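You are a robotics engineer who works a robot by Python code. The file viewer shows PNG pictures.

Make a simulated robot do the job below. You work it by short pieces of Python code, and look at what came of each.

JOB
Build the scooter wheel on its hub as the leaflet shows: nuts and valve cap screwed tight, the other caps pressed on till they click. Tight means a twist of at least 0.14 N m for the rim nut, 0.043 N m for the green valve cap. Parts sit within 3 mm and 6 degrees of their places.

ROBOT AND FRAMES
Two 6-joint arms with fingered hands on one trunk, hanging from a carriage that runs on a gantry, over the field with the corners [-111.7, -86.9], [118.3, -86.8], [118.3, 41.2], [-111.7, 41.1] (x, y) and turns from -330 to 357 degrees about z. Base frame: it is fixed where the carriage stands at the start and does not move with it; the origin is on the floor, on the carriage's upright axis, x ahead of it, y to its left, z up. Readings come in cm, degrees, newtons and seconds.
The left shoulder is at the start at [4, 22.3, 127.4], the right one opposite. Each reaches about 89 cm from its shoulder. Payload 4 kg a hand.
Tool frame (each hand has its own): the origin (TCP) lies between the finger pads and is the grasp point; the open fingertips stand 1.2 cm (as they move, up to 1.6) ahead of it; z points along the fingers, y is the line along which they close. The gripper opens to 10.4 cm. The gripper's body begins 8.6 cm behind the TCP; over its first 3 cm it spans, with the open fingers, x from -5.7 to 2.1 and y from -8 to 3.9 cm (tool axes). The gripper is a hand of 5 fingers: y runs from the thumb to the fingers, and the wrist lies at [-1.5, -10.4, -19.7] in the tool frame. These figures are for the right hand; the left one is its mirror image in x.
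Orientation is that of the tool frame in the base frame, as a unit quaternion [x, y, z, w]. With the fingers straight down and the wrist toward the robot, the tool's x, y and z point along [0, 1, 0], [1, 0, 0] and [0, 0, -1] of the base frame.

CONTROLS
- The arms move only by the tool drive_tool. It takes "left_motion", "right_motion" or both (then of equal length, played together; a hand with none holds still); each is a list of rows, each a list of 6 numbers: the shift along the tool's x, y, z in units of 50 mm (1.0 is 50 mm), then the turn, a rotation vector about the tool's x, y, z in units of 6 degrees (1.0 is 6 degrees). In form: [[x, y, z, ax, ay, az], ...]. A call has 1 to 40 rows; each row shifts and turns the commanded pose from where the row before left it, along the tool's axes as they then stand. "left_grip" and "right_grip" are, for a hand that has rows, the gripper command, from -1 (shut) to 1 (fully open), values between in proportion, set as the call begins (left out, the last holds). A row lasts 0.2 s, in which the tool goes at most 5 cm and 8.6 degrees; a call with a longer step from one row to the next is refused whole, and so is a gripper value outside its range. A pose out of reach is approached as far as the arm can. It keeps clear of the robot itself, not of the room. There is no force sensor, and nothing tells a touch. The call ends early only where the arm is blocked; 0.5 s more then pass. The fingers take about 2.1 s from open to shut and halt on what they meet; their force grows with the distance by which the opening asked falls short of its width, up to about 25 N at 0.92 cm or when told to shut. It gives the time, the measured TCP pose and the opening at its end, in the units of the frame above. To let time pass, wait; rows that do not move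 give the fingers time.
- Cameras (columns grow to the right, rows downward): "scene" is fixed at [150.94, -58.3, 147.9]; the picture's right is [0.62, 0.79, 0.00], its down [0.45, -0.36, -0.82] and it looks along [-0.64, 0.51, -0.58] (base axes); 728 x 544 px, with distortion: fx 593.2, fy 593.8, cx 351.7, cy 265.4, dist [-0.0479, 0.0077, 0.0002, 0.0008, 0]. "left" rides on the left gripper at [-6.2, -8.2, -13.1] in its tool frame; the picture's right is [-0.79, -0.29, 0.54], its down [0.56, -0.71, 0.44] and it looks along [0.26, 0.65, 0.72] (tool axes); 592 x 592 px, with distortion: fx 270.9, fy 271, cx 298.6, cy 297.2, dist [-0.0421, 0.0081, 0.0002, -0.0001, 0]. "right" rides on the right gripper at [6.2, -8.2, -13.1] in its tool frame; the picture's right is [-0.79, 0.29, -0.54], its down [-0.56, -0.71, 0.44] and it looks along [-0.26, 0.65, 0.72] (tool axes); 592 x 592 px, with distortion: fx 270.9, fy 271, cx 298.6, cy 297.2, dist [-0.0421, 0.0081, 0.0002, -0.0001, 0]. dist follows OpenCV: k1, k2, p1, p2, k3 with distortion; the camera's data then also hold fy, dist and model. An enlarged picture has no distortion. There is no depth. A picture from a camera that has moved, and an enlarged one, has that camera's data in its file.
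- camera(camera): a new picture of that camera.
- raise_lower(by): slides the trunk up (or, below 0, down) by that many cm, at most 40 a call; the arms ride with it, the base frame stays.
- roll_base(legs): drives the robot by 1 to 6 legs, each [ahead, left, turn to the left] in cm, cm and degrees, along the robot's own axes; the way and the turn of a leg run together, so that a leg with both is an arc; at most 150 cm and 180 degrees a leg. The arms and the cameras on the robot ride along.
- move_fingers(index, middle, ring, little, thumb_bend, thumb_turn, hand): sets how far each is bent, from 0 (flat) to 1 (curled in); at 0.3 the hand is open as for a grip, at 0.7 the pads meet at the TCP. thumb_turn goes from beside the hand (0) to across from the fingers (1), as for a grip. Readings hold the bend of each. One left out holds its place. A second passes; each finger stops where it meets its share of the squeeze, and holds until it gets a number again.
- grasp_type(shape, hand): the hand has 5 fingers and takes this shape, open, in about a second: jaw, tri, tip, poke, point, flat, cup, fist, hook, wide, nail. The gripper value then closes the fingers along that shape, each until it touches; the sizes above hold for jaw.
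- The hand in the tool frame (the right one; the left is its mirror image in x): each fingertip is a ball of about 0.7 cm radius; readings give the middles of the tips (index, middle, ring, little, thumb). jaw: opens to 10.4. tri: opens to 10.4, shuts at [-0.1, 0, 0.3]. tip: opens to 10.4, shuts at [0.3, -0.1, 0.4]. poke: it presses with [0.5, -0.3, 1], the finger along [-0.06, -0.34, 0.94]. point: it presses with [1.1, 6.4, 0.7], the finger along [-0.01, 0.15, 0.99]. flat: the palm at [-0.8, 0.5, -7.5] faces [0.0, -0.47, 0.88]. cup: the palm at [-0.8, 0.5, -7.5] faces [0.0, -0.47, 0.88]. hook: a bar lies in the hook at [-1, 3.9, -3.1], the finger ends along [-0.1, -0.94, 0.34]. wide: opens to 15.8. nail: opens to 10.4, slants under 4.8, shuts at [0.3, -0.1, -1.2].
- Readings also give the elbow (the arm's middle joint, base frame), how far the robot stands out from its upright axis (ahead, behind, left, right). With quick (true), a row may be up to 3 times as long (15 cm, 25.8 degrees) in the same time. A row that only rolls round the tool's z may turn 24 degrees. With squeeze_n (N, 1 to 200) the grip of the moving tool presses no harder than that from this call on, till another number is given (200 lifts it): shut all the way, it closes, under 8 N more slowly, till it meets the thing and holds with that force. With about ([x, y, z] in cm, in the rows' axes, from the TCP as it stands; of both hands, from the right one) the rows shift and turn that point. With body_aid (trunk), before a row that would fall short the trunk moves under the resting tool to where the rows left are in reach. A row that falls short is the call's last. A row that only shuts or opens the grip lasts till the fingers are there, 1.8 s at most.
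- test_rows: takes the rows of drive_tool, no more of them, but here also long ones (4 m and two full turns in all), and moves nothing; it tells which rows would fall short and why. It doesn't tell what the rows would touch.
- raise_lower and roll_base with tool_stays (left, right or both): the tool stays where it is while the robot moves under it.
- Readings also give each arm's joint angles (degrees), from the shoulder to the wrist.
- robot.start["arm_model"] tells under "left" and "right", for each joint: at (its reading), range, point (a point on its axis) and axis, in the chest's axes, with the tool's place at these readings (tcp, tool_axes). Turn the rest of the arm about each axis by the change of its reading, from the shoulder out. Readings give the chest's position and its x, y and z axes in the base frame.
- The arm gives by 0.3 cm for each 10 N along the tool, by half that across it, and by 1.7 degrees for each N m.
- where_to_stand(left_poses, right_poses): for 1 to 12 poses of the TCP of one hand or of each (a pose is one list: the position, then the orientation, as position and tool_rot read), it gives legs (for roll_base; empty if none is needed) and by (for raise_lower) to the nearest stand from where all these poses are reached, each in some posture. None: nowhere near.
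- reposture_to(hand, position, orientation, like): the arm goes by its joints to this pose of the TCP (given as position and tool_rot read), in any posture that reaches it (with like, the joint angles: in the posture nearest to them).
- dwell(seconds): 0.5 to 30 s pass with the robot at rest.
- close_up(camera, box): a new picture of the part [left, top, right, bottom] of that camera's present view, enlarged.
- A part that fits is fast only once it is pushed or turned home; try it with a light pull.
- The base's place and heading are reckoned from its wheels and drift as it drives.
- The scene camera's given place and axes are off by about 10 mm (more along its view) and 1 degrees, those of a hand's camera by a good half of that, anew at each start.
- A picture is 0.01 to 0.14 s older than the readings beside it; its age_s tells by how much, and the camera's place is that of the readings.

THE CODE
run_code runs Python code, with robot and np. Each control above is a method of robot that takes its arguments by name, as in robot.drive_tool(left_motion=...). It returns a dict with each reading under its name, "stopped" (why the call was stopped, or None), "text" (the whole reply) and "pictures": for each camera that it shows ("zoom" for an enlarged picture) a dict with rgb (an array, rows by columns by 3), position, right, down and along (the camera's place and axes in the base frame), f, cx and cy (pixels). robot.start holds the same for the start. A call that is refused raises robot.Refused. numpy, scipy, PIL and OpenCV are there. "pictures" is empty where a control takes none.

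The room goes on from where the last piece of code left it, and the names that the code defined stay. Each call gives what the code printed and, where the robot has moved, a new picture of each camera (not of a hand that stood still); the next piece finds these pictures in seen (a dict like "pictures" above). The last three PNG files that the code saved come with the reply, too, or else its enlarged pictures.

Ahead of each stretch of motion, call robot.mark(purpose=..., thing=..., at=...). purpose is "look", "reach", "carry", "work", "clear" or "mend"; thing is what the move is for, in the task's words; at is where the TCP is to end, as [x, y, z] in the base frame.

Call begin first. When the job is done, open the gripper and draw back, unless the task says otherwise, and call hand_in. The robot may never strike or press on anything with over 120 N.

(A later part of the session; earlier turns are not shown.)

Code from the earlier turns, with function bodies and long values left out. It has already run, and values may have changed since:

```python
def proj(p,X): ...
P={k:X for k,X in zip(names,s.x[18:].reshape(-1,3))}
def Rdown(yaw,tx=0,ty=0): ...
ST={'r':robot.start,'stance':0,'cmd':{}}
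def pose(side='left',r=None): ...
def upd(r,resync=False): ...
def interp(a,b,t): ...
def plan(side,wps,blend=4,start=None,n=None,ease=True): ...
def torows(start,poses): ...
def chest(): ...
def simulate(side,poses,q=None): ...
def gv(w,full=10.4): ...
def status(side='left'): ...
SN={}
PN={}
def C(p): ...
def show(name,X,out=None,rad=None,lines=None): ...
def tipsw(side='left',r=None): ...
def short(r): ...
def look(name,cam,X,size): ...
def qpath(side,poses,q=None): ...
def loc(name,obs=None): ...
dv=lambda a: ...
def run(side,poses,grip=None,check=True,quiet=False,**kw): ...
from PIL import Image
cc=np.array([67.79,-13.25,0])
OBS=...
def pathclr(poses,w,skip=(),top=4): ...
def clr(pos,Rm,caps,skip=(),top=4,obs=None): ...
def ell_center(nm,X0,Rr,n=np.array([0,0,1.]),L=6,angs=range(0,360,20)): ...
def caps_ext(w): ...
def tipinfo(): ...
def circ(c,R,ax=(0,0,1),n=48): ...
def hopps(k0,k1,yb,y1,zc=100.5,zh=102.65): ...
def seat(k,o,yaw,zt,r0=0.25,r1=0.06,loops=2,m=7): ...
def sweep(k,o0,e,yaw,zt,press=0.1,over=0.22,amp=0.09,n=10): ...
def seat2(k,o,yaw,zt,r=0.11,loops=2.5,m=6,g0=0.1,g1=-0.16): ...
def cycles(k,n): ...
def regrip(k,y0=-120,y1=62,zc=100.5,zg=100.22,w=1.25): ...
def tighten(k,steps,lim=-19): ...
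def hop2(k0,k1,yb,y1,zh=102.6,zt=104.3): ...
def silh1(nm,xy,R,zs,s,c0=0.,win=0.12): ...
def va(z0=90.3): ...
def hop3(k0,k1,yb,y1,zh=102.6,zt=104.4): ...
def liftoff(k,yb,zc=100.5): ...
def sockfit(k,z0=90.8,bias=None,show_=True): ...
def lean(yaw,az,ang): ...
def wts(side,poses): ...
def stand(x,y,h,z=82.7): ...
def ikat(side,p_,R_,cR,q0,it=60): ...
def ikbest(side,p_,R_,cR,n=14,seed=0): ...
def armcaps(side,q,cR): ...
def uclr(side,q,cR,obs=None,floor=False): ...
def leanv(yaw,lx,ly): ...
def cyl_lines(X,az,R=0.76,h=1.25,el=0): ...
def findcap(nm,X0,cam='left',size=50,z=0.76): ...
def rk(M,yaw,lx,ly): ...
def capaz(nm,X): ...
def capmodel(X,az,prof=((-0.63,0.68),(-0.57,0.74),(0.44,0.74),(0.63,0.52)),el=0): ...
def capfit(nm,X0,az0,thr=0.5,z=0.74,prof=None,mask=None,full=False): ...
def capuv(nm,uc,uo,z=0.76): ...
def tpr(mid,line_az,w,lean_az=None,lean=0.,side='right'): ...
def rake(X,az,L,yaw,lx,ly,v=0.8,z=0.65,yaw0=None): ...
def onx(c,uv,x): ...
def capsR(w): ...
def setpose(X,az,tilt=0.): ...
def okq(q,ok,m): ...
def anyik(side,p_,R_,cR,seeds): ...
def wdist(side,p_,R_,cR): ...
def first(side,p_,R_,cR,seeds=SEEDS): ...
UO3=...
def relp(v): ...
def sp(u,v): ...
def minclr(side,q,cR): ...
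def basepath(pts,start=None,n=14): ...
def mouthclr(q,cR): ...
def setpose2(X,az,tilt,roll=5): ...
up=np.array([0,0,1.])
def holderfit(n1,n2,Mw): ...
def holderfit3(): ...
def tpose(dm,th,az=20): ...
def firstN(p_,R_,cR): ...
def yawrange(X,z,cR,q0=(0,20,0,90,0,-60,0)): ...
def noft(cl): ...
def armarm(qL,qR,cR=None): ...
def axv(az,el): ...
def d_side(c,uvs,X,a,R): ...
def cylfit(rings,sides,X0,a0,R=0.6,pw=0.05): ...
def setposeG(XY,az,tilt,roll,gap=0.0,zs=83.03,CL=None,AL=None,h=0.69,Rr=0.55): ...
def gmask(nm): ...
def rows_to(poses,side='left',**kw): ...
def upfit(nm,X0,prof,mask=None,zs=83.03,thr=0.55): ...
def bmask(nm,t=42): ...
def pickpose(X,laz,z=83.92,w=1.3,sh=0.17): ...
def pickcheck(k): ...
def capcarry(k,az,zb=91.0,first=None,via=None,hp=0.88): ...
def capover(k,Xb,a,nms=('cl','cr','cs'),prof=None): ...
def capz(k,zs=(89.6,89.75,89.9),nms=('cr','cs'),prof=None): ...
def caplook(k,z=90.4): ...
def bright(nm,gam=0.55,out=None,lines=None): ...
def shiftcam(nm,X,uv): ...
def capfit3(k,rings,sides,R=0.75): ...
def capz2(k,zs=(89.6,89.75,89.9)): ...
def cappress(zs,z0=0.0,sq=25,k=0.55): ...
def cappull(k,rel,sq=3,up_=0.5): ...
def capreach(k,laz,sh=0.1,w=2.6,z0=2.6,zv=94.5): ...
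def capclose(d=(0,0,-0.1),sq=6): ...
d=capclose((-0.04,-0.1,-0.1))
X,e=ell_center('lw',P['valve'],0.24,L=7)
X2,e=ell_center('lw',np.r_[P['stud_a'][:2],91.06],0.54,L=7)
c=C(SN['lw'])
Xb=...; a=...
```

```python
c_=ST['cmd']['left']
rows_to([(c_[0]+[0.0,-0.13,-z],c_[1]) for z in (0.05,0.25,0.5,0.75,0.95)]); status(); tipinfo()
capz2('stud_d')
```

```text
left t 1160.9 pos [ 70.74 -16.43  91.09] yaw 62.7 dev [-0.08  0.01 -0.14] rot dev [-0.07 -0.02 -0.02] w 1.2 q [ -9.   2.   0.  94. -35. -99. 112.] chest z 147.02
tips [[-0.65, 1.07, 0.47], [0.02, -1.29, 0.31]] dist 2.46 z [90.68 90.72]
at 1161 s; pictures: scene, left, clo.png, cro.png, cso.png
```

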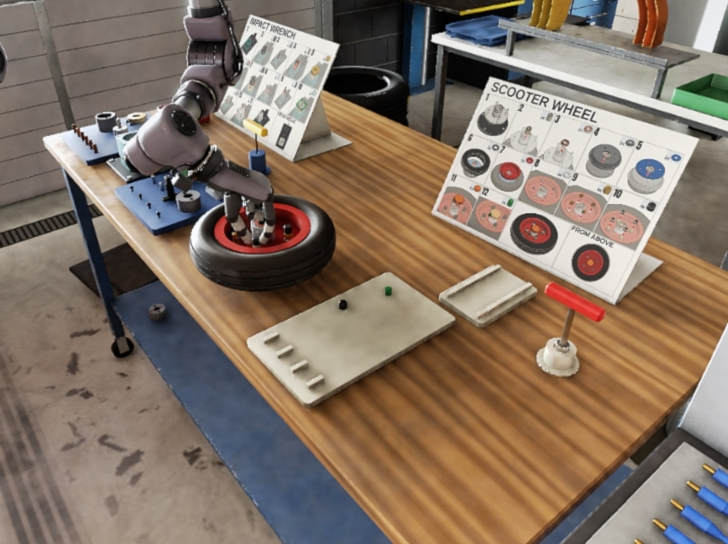

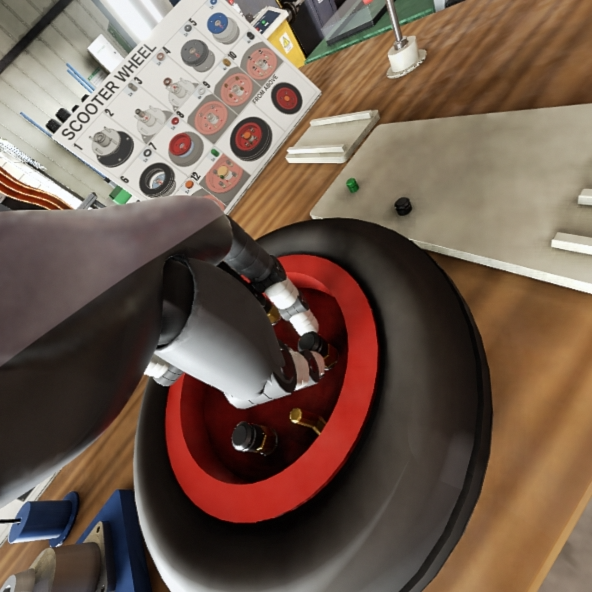

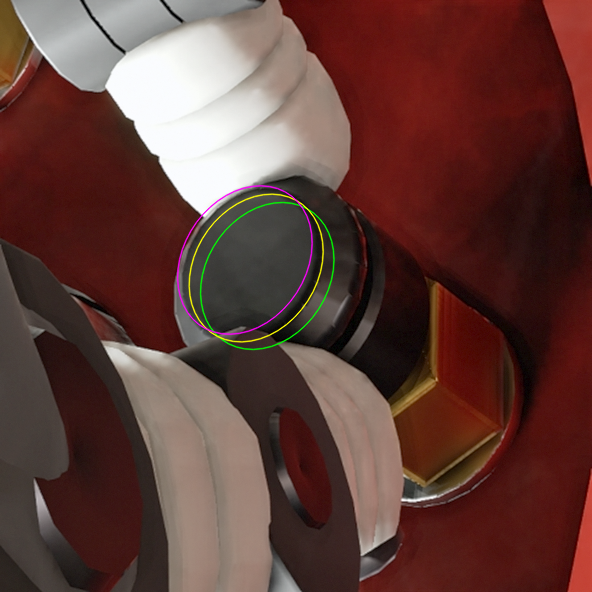

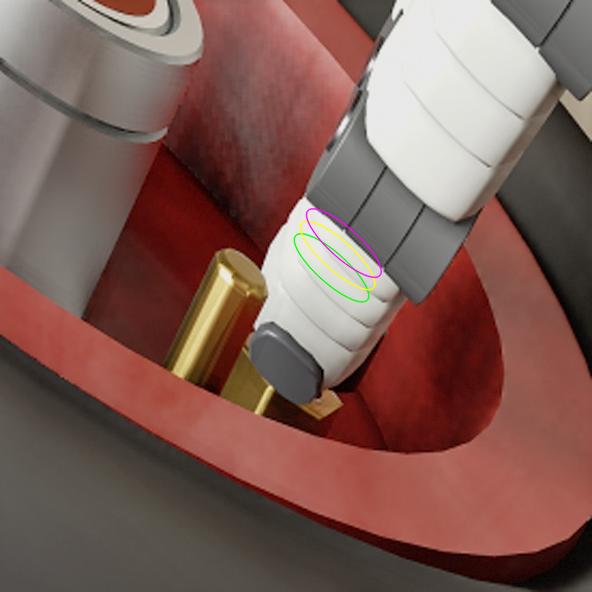

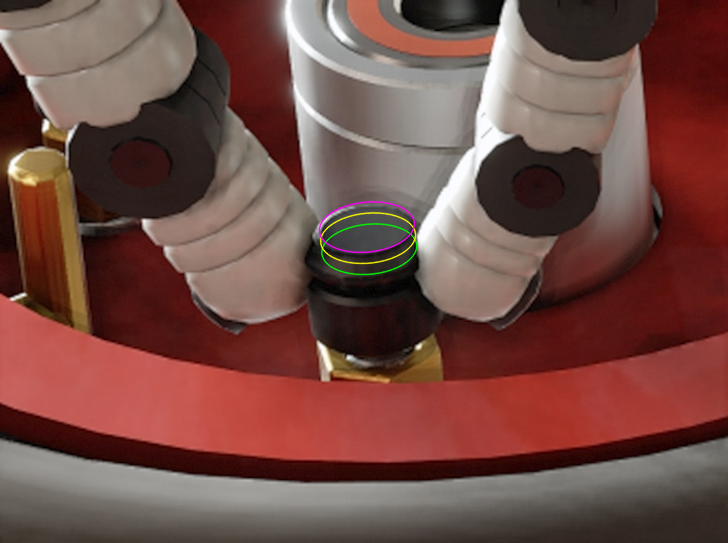

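```python
robot.mark(purpose='work',thing='black nut cap',at=list(map(float,ST['cmd']['left'][0]-[0,0,0.4])))
cappress((0.2,0.45,0.7,0.95,1.05),0.2,sq=24)
X=np.r_[P['stud_d'][:2],90.4]; look('q1','scene',X,26); bright('q1')
dz=pose('left')[0][2]-ST['cmd']['left'][0][2]
cappull('stud_d',max(dz,0.3),sq=4,up_=0.55)
look('q2','scene',X,26); bright('q2')
Image.fromarray(np.hstack([np.array(Image.open(n+'.png'))[100:440,170:600] for n in ('q1','q2')])).save('qq.png')
```

```text
left t 1162.1 pos [ 70.77 -16.76  90.51] yaw 62.8 dev [0.16 0.09 0.33] rot dev [ 0.17 -0.44  0.11] w 1.14 q [ -9.   1.   0.  92. -36. -98. 112.] chest z 147.08
tips [[-0.65, 1.07, 0.47], [0.31, -0.99, 0.07]] dist 2.31 z [90.11 90.38]
left t 1163.8 pos [ 70.72 -16.61  90.96] yaw 62.7 dev [ 0.02  0.07 -0.1 ] rot dev [ 0.06  0.06 -0.02] w 1.28 q [ -9.   2.   0.  93. -36. -99. 112.] chest z 147.07
tips [[-0.71, 1.25, 0.36], [-0.14, -1.23, 0.15]] dist 2.55 z [90.67 90.75]
at 1164 s; pictures: scene, cso.png, q2.png, qq.png
```

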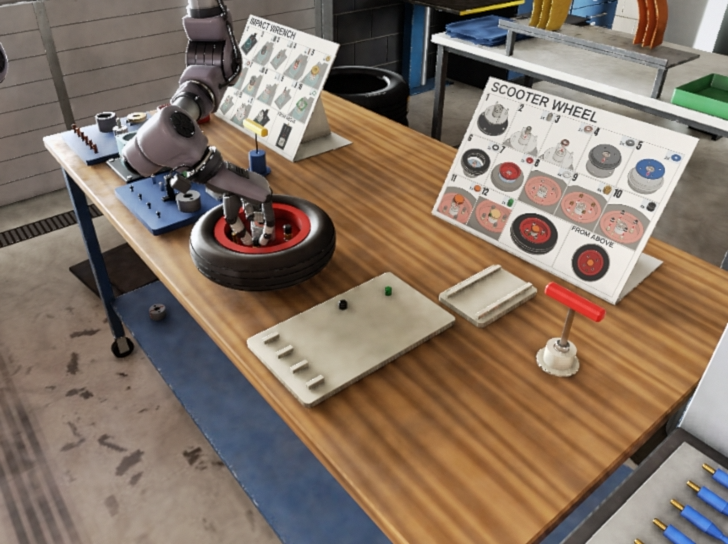

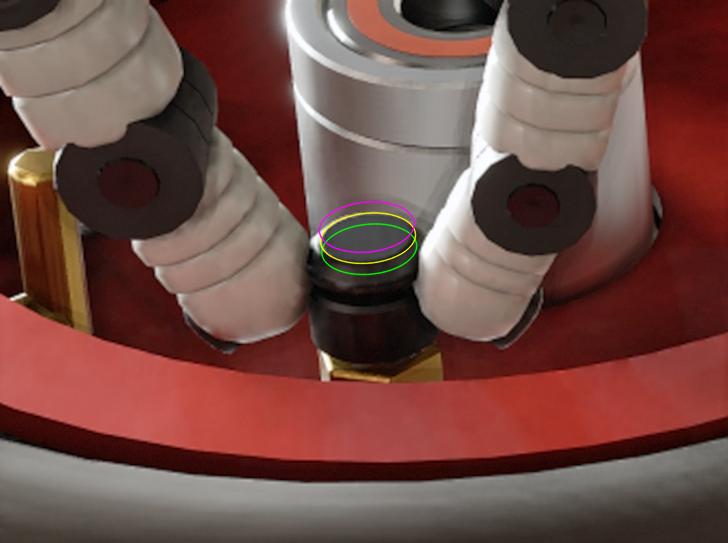

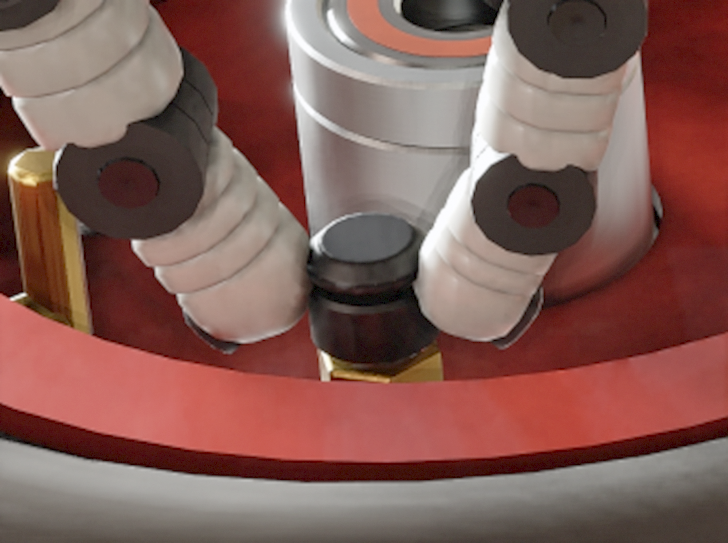

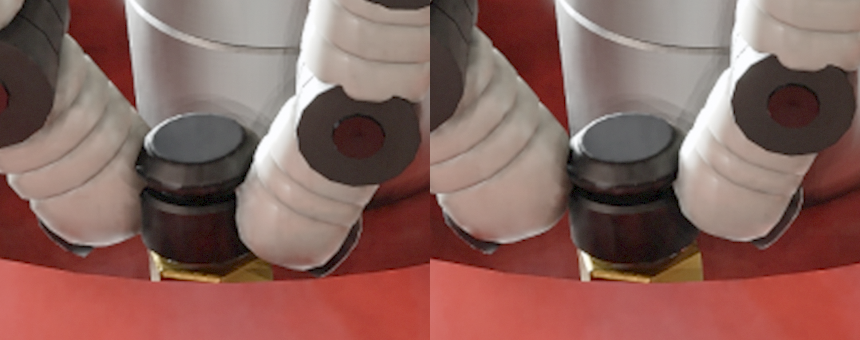

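```python
OBS['capd']=('c',P['stud_d'][:2],0.76,89.6,91.07)
for w in (2.1,2.3,2.6): print(w,clr(*pose('left'),caps_ext(w),skip=('capd','studd','nutd'),top=3))
PL,g_=capreach('cap1',38,w=2.3)
print(robot.test_rows(left_motion=torows(ST['cmd']['left'],PL))['text'][:150])
```

```text
2.1 [(0.49, 'valve', 'th'), (0.56, 'rlip', 'th'), (1.13, 'valveh', 'th')]
2.3 [(0.45, 'valve', 'th'), (0.5, 'rlip', 'th'), (1.07, 'valveh', 'th')]
2.6 [(0.4, 'rlip', 'th'), (0.4, 'valve', 'th'), (1.0, 'valveh', 'th')]
14 {'ok': True, 'margin': np.float64(12.5), 'jump': np.float64(6.6), 'elbow_z': 113, 'q': array([  3.,  20.,   0.,  61., -20., -72., 108.])} [(0.12, 'tray', 'th'), (0.34, 'cap1', 'th'), (1.03, 'tyre', 'th'), (1.12, 'table', 'th'), (1.14, 'capd', 'idx')]
[[-9, 1, 0, 93, -36, -99, 112], [-9, 1, 0, 97, -36, -102, 110], [-8, 10, 0, 97, -28, -102, 107], [-6, 17, 0, 91, -21, -96, 106], [-2, 22, 0, 79, -17, -86, 105], [1, 21, 0, 68, -18, -77, 106], [3, 20, 0, 62, -20, -73, 108]]
every row is in reach
left fingertips at the last pose, as now bent (base frame): [[88.7, -9.3, 84.0], [86.1, -9.7, 89.9], [84.6, -8.9, 90.6], [83.1,
at 1164 s; pictures: scene
```

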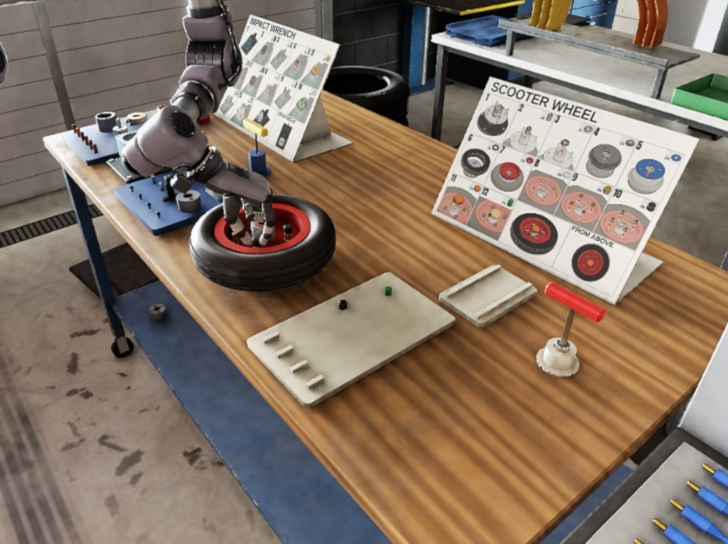

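```python
robot.mark(purpose='reach',thing='black nut cap',at=list(map(float,g_[0])))
run('left',PL,grip=gv(2.5)); pickcheck('cap1')
```

```text
left t 1167.9 pos [87.27 -9.87 84.37] yaw 52.8 dev [-0.01  0.04  0.03] rot dev [-0.07 -0.04  0.07] w 2.54 q [  3.  20.   0.  61. -20. -72. 108.] chest z 146.97
tips [[ 89.08  -8.77  84.06]
 [ 85.97 -11.45  83.96]]
at 1168 s; pictures: scene, left, pl.png, ps.png, pr.png
```

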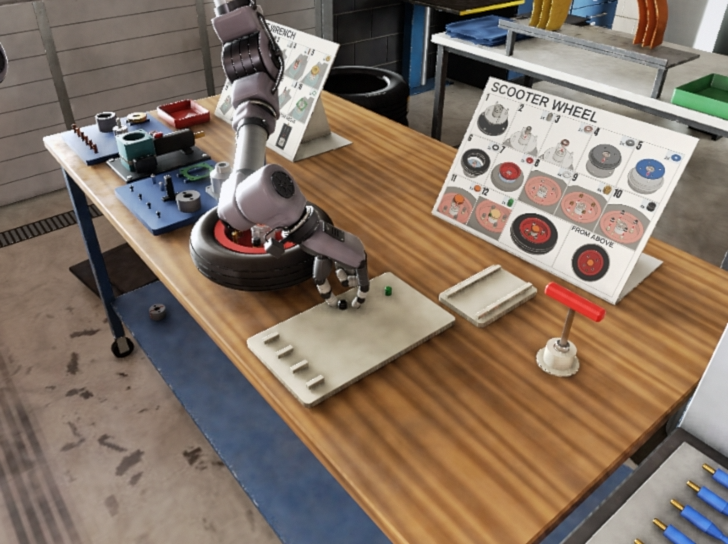

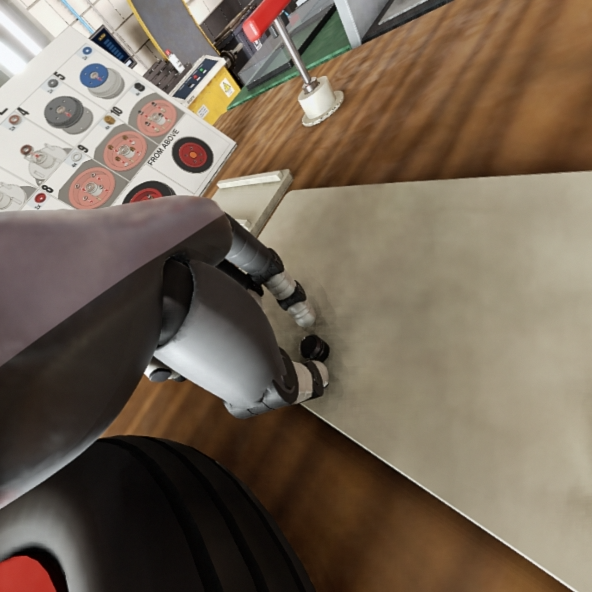

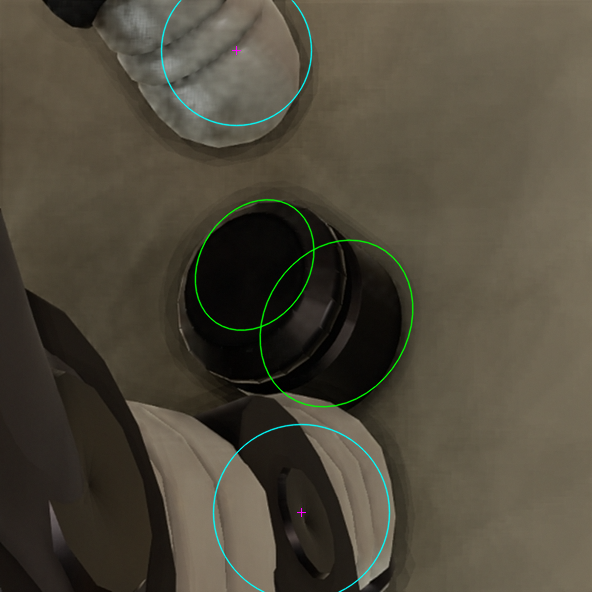

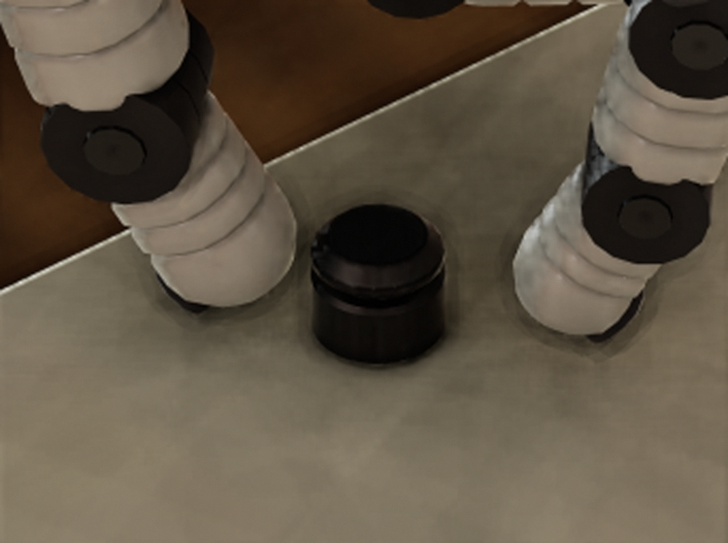

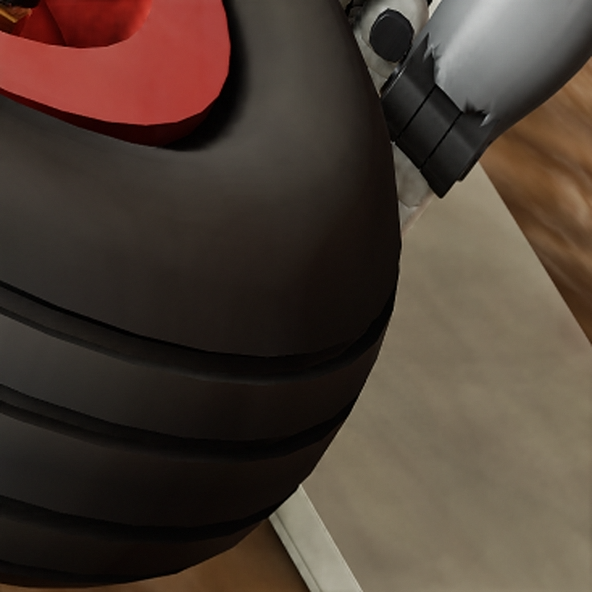

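```python
d=capclose(-0.2*dv(38)+[0,0,-0.1])
X=np.array(tipsw('left'))[[0,4]].mean(0); look('pl','left',X,80)
if 2.3<d<2.65:
    OBS.pop('cap1'); PL=capcarry('stud_b',38,zb=91.05,via=np.array([85.5,-10,95.0]))
    robot.mark(purpose='carry',thing='black nut cap',at=list(map(float,PL[-1][0])))
    print([q.round().astype(int).tolist() for q,ok in qpath('left',PL)][::2])
    if pathclr(PL[3:],1.3)[0][0]>0.5:
        run('left',PL); tipinfo(); caplook('stud_b',91.0)
        Xm=np.array(tipsw('left'))[[0,4]].mean(0); Xb=Xm-[0,0,0.95]; print(Xb-P['stud_b'])
        for nm in ('cl','cr','cs'): bright(nm,lines=[circ(np.r_[P['stud_b'][:2],89.6],0.44,up),circ(Xb+[0,0,1.32],0.54,up)])
```

```text
left t 1169.1 pos [ 87.04 -10.09  84.29] yaw 52.7 dev [-0.09 -0.05  0.05] rot dev [-0.11  0.22 -0.04] w 1.08 q [  3.  20.   0.  61. -20. -72. 108.] chest z 146.97
tips [[-0.62, 1.15, 0.47], [0.12, -1.36, 0.3]] dist 2.62 z [83.88 83.93]
17 {'ok': True, 'margin': np.float64(17.5), 'jump': np.float64(6.8), 'elbow_z': 115, 'q': array([-28.,   1.,   0., 110., -38., -91., 106.])} [(0.95, 'studb', 'th'), (1.66, 'nutb', 'th'), (1.71, 'rlip', 'th'), (1.74, 'boss', 'th')]
[[2, 20, 0, 63, -20, -74, 108], [0, 22, 0, 72, -18, -80, 106], [-4, 25, 0, 85, -14, -89, 104], [-10, 24, 0, 96, -15, -95, 105], [-16, 19, 0, 103, -20, -97, 106], [-21, 13, 0, 108, -26, -97, 105], [-26, 5, 0, 112, -34, -96, 104], [-29, 1, 0, 112, -38, -92, 105], [-28, 1, 0, 110, -38, -91, 106]]
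left t 1172.9 pos [64.57 -9.84 92.37] yaw 52.8 dev [ 0.16 -0.06  0.05] rot dev [0.07 0.03 0.07] w 1.06 q [-28.   1.   0. 110. -38. -91. 106.] chest z 146.97
tips [[-0.62, 1.15, 0.47], [0.02, -1.31, 0.29]] dist 2.55 z [91.96 92.02]
[ 0.21 -0.07  0.46]
at 1173 s; pictures: scene, left, cl.png, cr.png, cs.png
```

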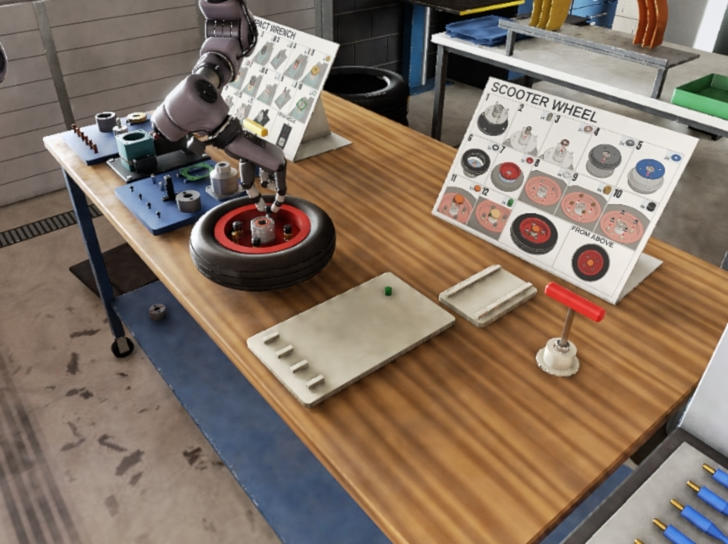

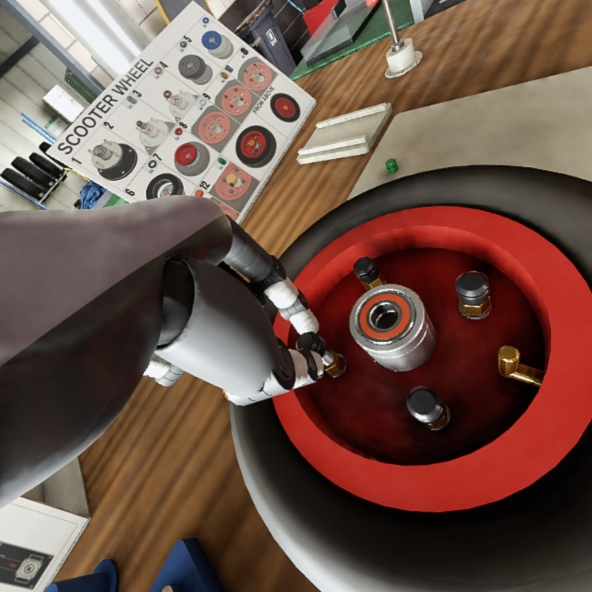

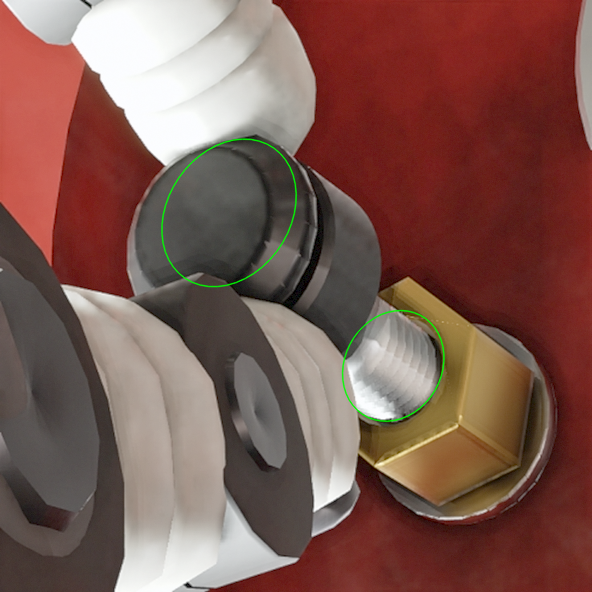

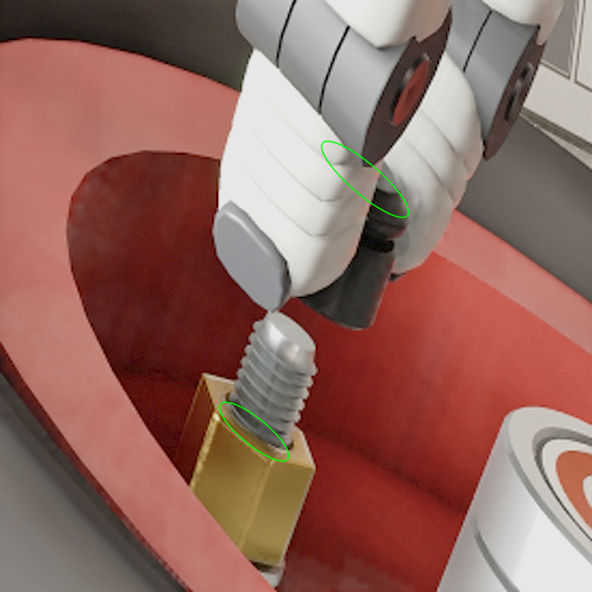

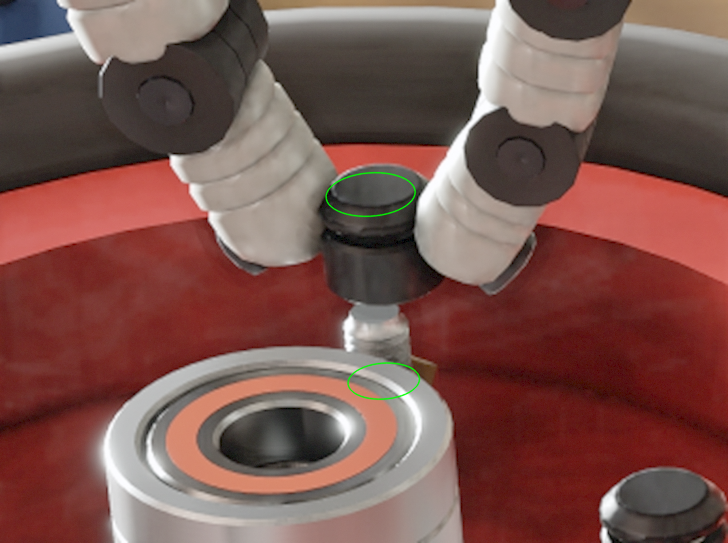

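```python
shiftcam('cr',P['stud_b'],(286,329)); shiftcam('cl',np.r_[P['stud_b'][:2],89.6],(392,367))
Xb,a=capfit3('stud_b',[('cl',(1.32,0.54),[(215,150),(262,175),(268,230),(232,278),(136,245),(160,178)]),('cl',(0.03,0.73),[(381,260),(374,310),(350,345)]),('cs',(0.03,0.73),[(335,294),(380,304),(425,295)]),('cs',(1.32,0.54),[(375,165),(418,184),(372,207),(329,190)]),('cr',(0.03,0.73),[(302,305),(335,324),(368,326)])],
 [('cs',[(324,250),(326,275)]),('cl',[(325,178),(365,215)]),('cr',[(392,265),(377,310)])])
capover('stud_b',Xb,a)
```

```text
cr shift [  0.1 -11. ]
cl shift [-0.2  2.3]
cyl [64.68 -9.89 91.06] [-0.03 -0.03  1.  ] [-1. -0.  1. -4.  1. -1. -0.  1. -1. -1. -3. -1. -2. -0.  0.  1.  1.  0.  4. -3. -1. -0. -6.  3.  4. -0.  0. -0.  0. -0.]
offset [0.12 0.12 0.48] tilt [-1.4 -1.8]
at 1173 s; pictures: clo.png, cro.png, cso.png
```

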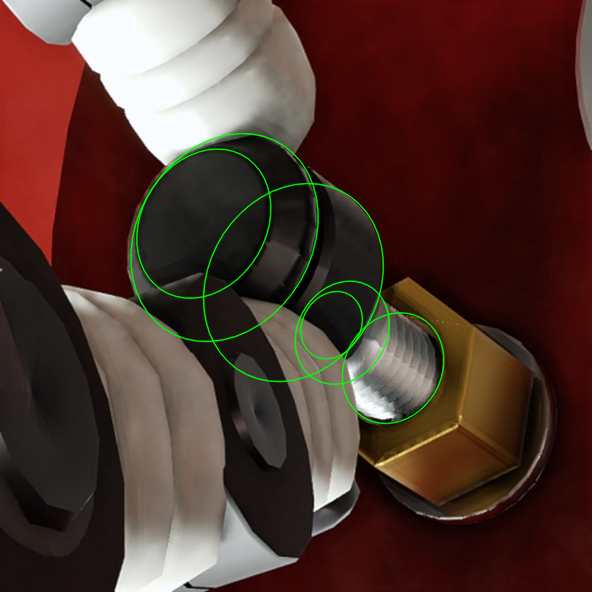

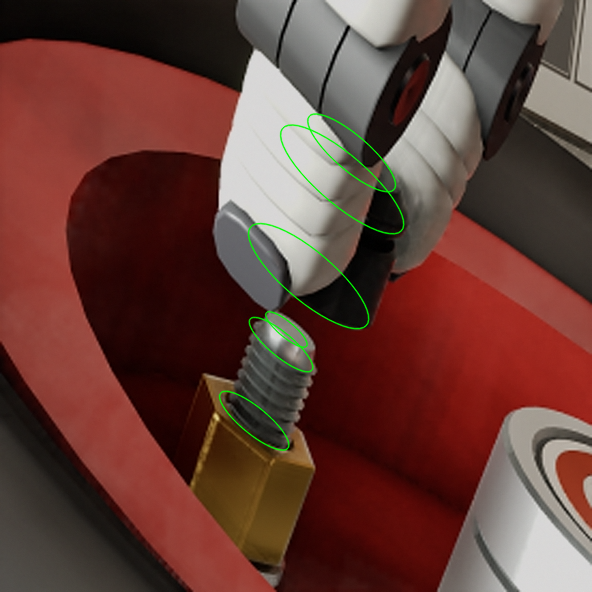

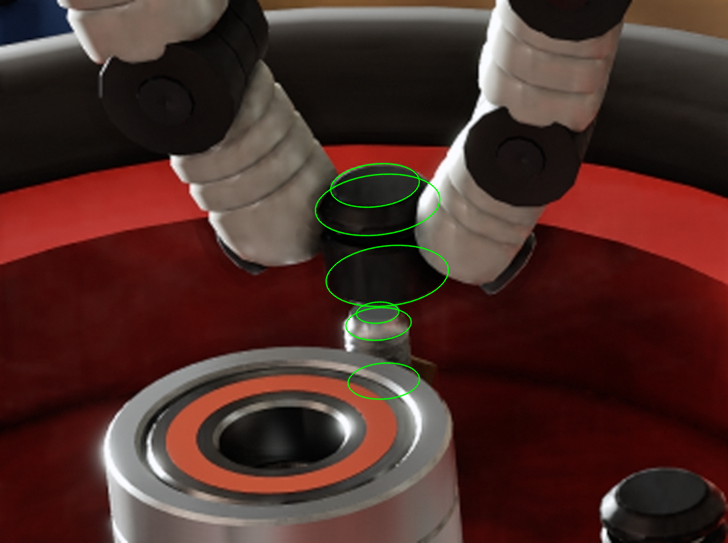

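```python
c_=ST['cmd']['left']
rows_to([(c_[0]+[-0.15,-0.14,-z],c_[1]) for z in (0.1,0.3,0.55,0.85,1.2)]); status(); tipinfo()
capz2('stud_b')
```

```text
left t 1174.4 pos [64.29 -9.84 91.08] yaw 52.8 dev [ 0.03  0.08 -0.04] rot dev [0.07 0.03 0.07] w 1.06 q [-28.   0.   0. 107. -38. -89. 107.] chest z 146.97
tips [[-0.62, 1.15, 0.47], [0.02, -1.31, 0.29]] dist 2.55 z [90.67 90.73]
at 1174 s; pictures: scene, left, clo.png, cro.png, cso.png
```

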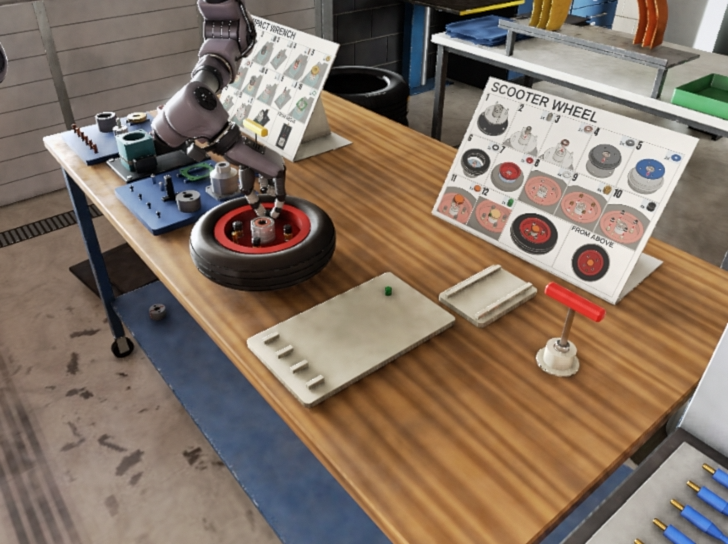

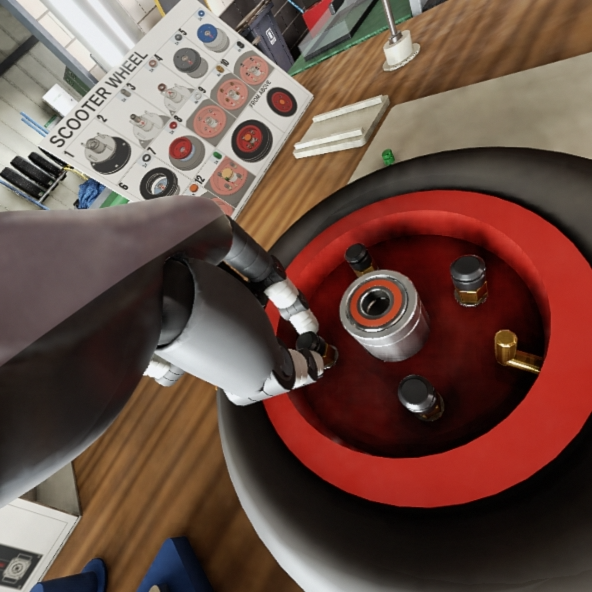

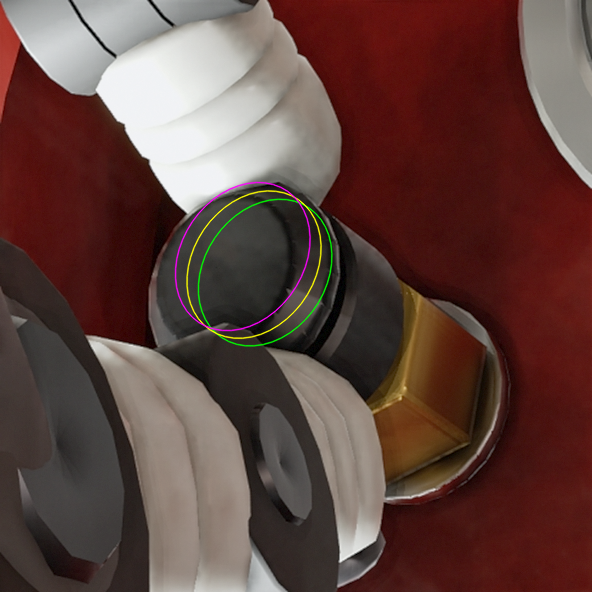

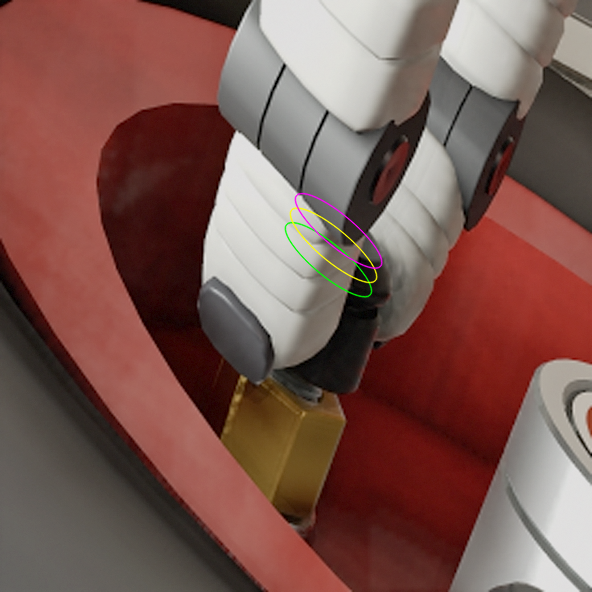

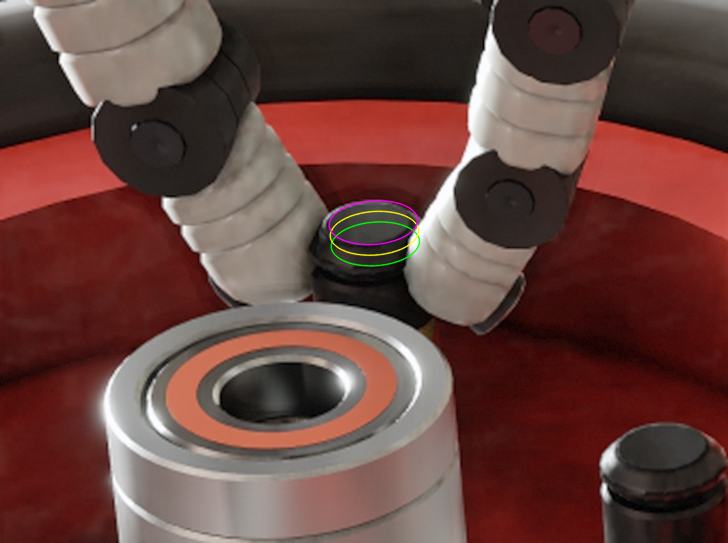

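```python
robot.mark(purpose='work',thing='black nut cap',at=list(map(float,ST['cmd']['left'][0]-[0,0,0.4])))
cappress((0.2,0.45,0.7,0.95,1.1),0.2,sq=24)
X=np.r_[P['stud_b'][:2],90.4]; look('q1','scene',X,26); bright('q1'); look('q1r','right',X,28); bright('q1r')
dz=pose('left')[0][2]-ST['cmd']['left'][0][2]
cappull('stud_b',max(dz,0.3),sq=4,up_=0.55)
look('q2','scene',X,26); bright('q2'); look('q2r','right',X,28); bright('q2r'); capz('stud_b',nms=('cs',))
Image.fromarray(np.vstack([np.hstack([np.array(Image.open(n+'.png'))[110:450,160:590] for n in ns]) for ns in (('q1','q2'),('q1r','q2r'))])).save('qq.png')
```

```text
left t 1175.9 pos [ 64.3  -10.15  90.33] yaw 52.7 dev [0.34 0.17 0.31] rot dev [ 0.07 -0.33 -0.04] w 1.08 q [-27.  -0.   0. 105. -39. -88. 108.] chest z 146.97
tips [[-0.7, 1.32, 0.41], [-0.02, -0.97, 0.14]] dist 2.40 z [90.   90.14]
left t 1177.6 pos [ 64.2  -10.05  90.73] yaw 52.7 dev [ 0.12  0.12 -0.15] rot dev [ 0.07  0.04 -0.04] w 1.01 q [-28.   0.   0. 106. -39. -89. 107.] chest z 146.96
tips [[-0.73, 1.38, 0.54], [-0.01, -1.11, 0.35]] dist 2.60 z [90.27 90.33]
at 1178 s; pictures: scene, left, q2r.png, cso.png, qq.png
```

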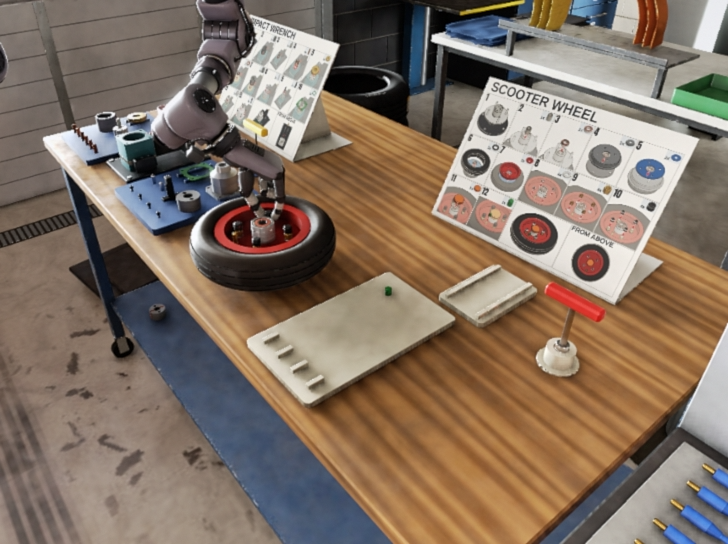

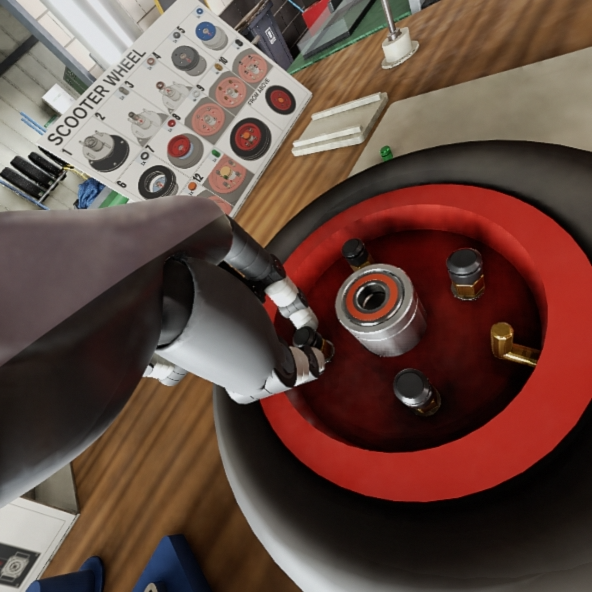

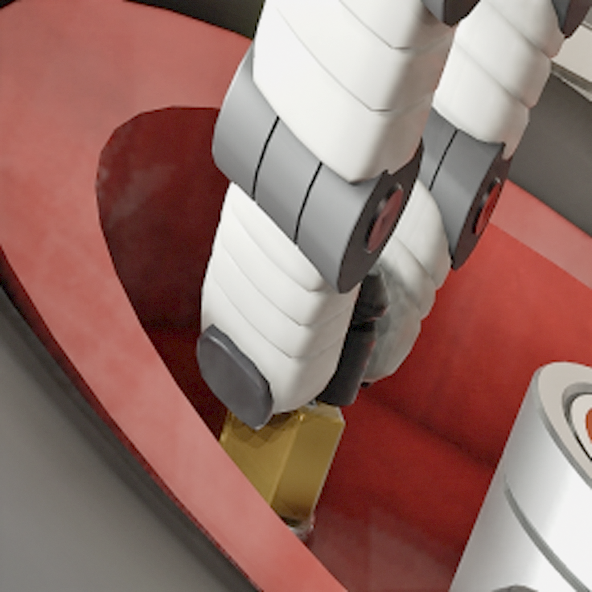

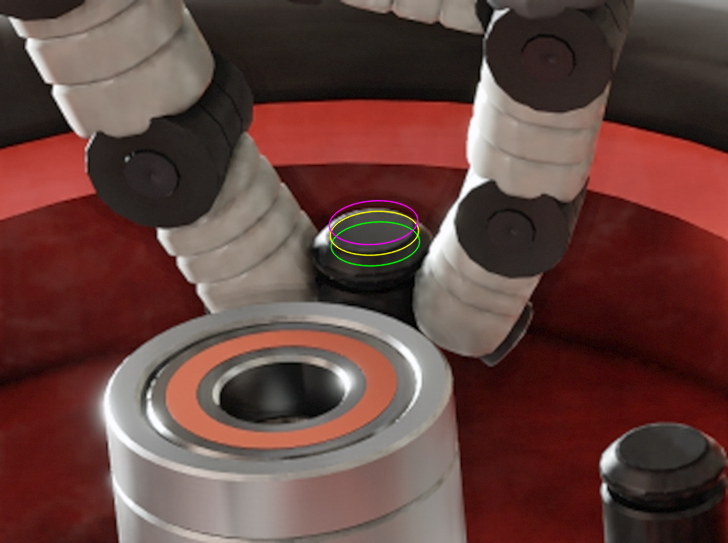

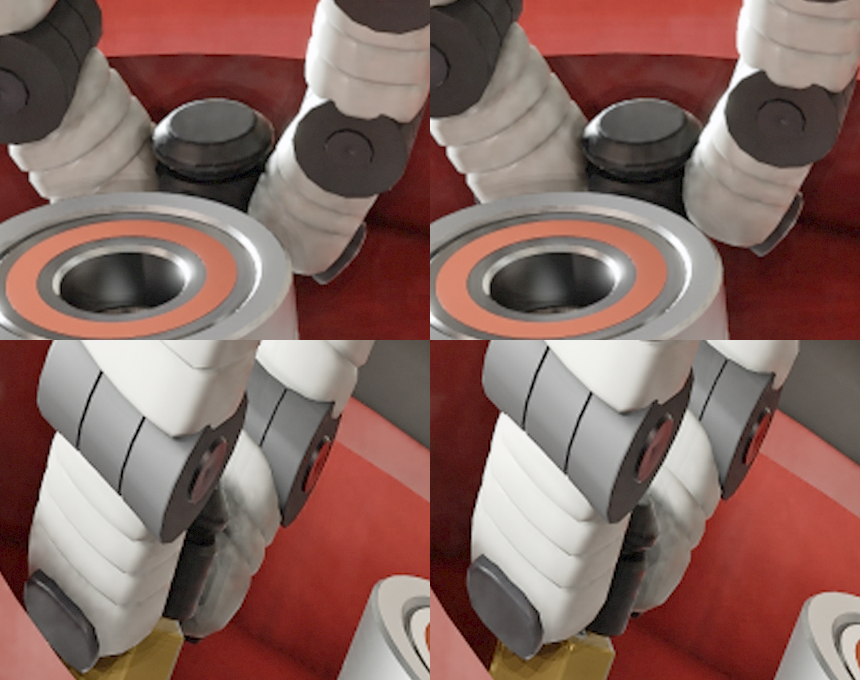

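```python
OBS['capb']=('c',P['stud_b'][:2],0.76,89.6,91.07)
OX=np.array([59.05,3.3,82.05])
def caps_tri(w):
    c_=[x for x in caps_ext(w) if x[0]!='mid']; return c_+[('mid',np.array(x[1])+[1.75,0.05,0],x[2]) for x in c_ if x[0]=='idx']
def tripose(X,yaw,z):
    R_=Rdown(yaw); return np.r_[X[:2],z]-R_@np.array([0.12,-0.05,0.35]),R_
for yaw in (-20,0,15,28,45):
    g_=tripose(OX,yaw,82.95); q=firstN(*g_,chest()); print(yaw,q,clr(*g_,caps_tri(6.2),skip=('orange','table'),top=3),clr(g_[0]+[0,0,5],g_[1],caps_tri(10.4),skip=('orange','table'),top=2),None if q is None else min((v[0],k,v[1]) for k,v in uclr('left',q,chest(),UO3).items() if v[1] in('fore','upper','wrist','hand','cam')))
for yaw in (-90,-10,0,10,90):
    g_=tripose(cc,yaw,91.6); q=firstN(*g_,chest()); print('boss',yaw,q,clr(*g_,caps_tri(5.0),skip=('boss',),top=2),clr(*g_,caps_tri(6.0),skip=('boss',),top=2))
```

```text
-20 None [(0.62, 'tyre', 'idx'), (4.93, 'kit', 'cam'), (5.34, 'rlip', 'idx')] [(-0.05, 'tyre', 'idx'), (4.56, 'rlip', 'idx')] None
0 [-56.  19.   0.  92. -53. -29. 114.] [(1.72, 'tyre', 'idx'), (5.86, 'kit', 'cam'), (6.37, 'rlip', 'idx')] [(1.58, 'tyre', 'idx'), (6.18, 'rlip', 'idx')] (1.9, 'kit', 'wrist')
15 [-54.  15.   0.  95. -45. -41. 112.] [(2.71, 'tyre', 'idx'), (6.14, 'kit', 'body'), (7.28, 'rlip', 'idx')] [(2.94, 'tyre', 'idx'), (7.4, 'rlip', 'idx')] (1.8, 'kit', 'wrist')
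28 [-51.  12.   0.  96. -39. -50. 115.] [(3.52, 'tyre', 'idx'), (6.3, 'kit', 'body'), (7.61, 'rlip', 'cam')] [(4.13, 'tyre', 'idx'), (8.47, 'rlip', 'idx')] (1.7, 'kit', 'wrist')
45 [-47.  10.   0.  98. -33. -63. 120.] [(3.28, 'tyre', 'th'), (5.74, 'rlip', 'cam'), (6.95, 'kit', 'body')] [(3.62, 'tyre', 'th'), (8.07, 'rlip', 'th')] (2.2, 'tyre', 'hand')
boss -90 [-44.  52.   0. 115.  62. -30. -35.] [(0.82, 'capa', 'idx'), (1.15, 'capd', 'mid')] [(0.81, 'valve', 'mid'), (0.85, 'capa', 'idx')]
boss -10 [-38.  15.   0. 114. -21. -53.  61.] [(0.34, 'capd', 'idx'), (0.92, 'studd', 'idx')] [(0.25, 'capd', 'idx'), (0.84, 'studd', 'idx')]
boss 0 [-36.  11.   0. 114. -25. -59.  68.] [(0.84, 'capd', 'idx'), (1.17, 'capc', 'mid')] [(0.87, 'capd', 'idx'), (1.26, 'capc', 'mid')]
boss 10 [-33.   8.   0. 112. -29. -65.  75.] [(0.63, 'capc', 'mid'), (1.1, 'capa', 'th')] [(0.61, 'capc', 'mid'), (1.07, 'capa', 'th')]
boss 90 None [(0.83, 'capc', 'idx'), (1.06, 'valve', 'th')] [(0.66, 'valve', 'th'), (0.86, 'capc', 'idx')]
at 1178 s; pictures: none, as the robot has not moved
```

```python
g_=tripose(OX,25,82.95); c_=ST['cmd']['left']; hv=(g_[0]+[0,0,4.5],g_[1])
WL=[(c_[0]+[0,0,3.0],c_[1],1.3,8.3),(np.array([59.8,2.2,94.5]),interp(c_,g_,0.9)[1],3.0,8.3),(hv[0],hv[1],2.2,8.3)]
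PL=[c_]+plan('left',WL,blend=3.0); print(len(PL),simulate('left',PL),pathclr(PL[2:],2.6,top=5)); print([q.round().astype(int).tolist() for q,ok in qpath('left',PL)][::2])
robot.mark(purpose='reach',thing='orange hub cap',at=list(map(float,g_[0])))
if pathclr(PL[2:],2.6)[0][0]>0.5:
    r=run('left',PL,grip=gv(2.6))
    if not r.get('stopped') and not short(r): r=robot.grasp_type(shape='tri',hand='left'); upd(r); status()
    look('o1','left',OX+[0,0,0.8],110); show('o1',[],lines=[circ(OX,2.35,up),circ(OX+[0,0,1.25],2.35,up)]); look('o2','right',OX+[0,0,0.8],50); show('o2',[],lines=[circ(OX,2.35,up),circ(OX+[0,0,1.25],2.35,up)])
    look('o3','scene',np.r_[cc[:2],90.5],80)
```

```text
11 {'ok': True, 'margin': np.float64(5.9), 'jump': np.float64(7.9), 'elbow_z': 115, 'q': array([-57.,  15.,   0., 107., -37., -54., 111.])} [(1.06, 'capb', 'idx'), (1.68, 'studb', 'idx'), (1.71, 'rlip', 'th'), (1.79, 'tyre', 'th'), (2.19, 'boss', 'idx')]
[[-28, 0, 0, 107, -39, -89, 107], [-28, 0, 0, 111, -39, -91, 105], [-40, 5, 0, 118, -35, -84, 102], [-55, 14, 0, 122, -31, -71, 106], [-59, 17, 0, 114, -34, -59, 110], [-57, 15, 0, 107, -37, -54, 111]]
left t 1181.2 pos [59.28  3.14 87.75] yaw 24.9 dev [ 0.13 -0.07 -0.05] rot dev [ 0.16  0.04 -0.09] w 2.69 q [-57.  15.   0. 107. -37. -54. 111.] chest z 146.97
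left t 1182.1 pos [59.27  3.16 87.74] yaw 24.9 dev [ 0.12 -0.05 -0.06] rot dev [ 0.16  0.04 -0.09] w 9.5 q [-57.  15.   0. 107. -37. -54. 111.] chest z 146.97
at 1188 s; pictures: scene, left, o1.png, o2.png, o3.png
```

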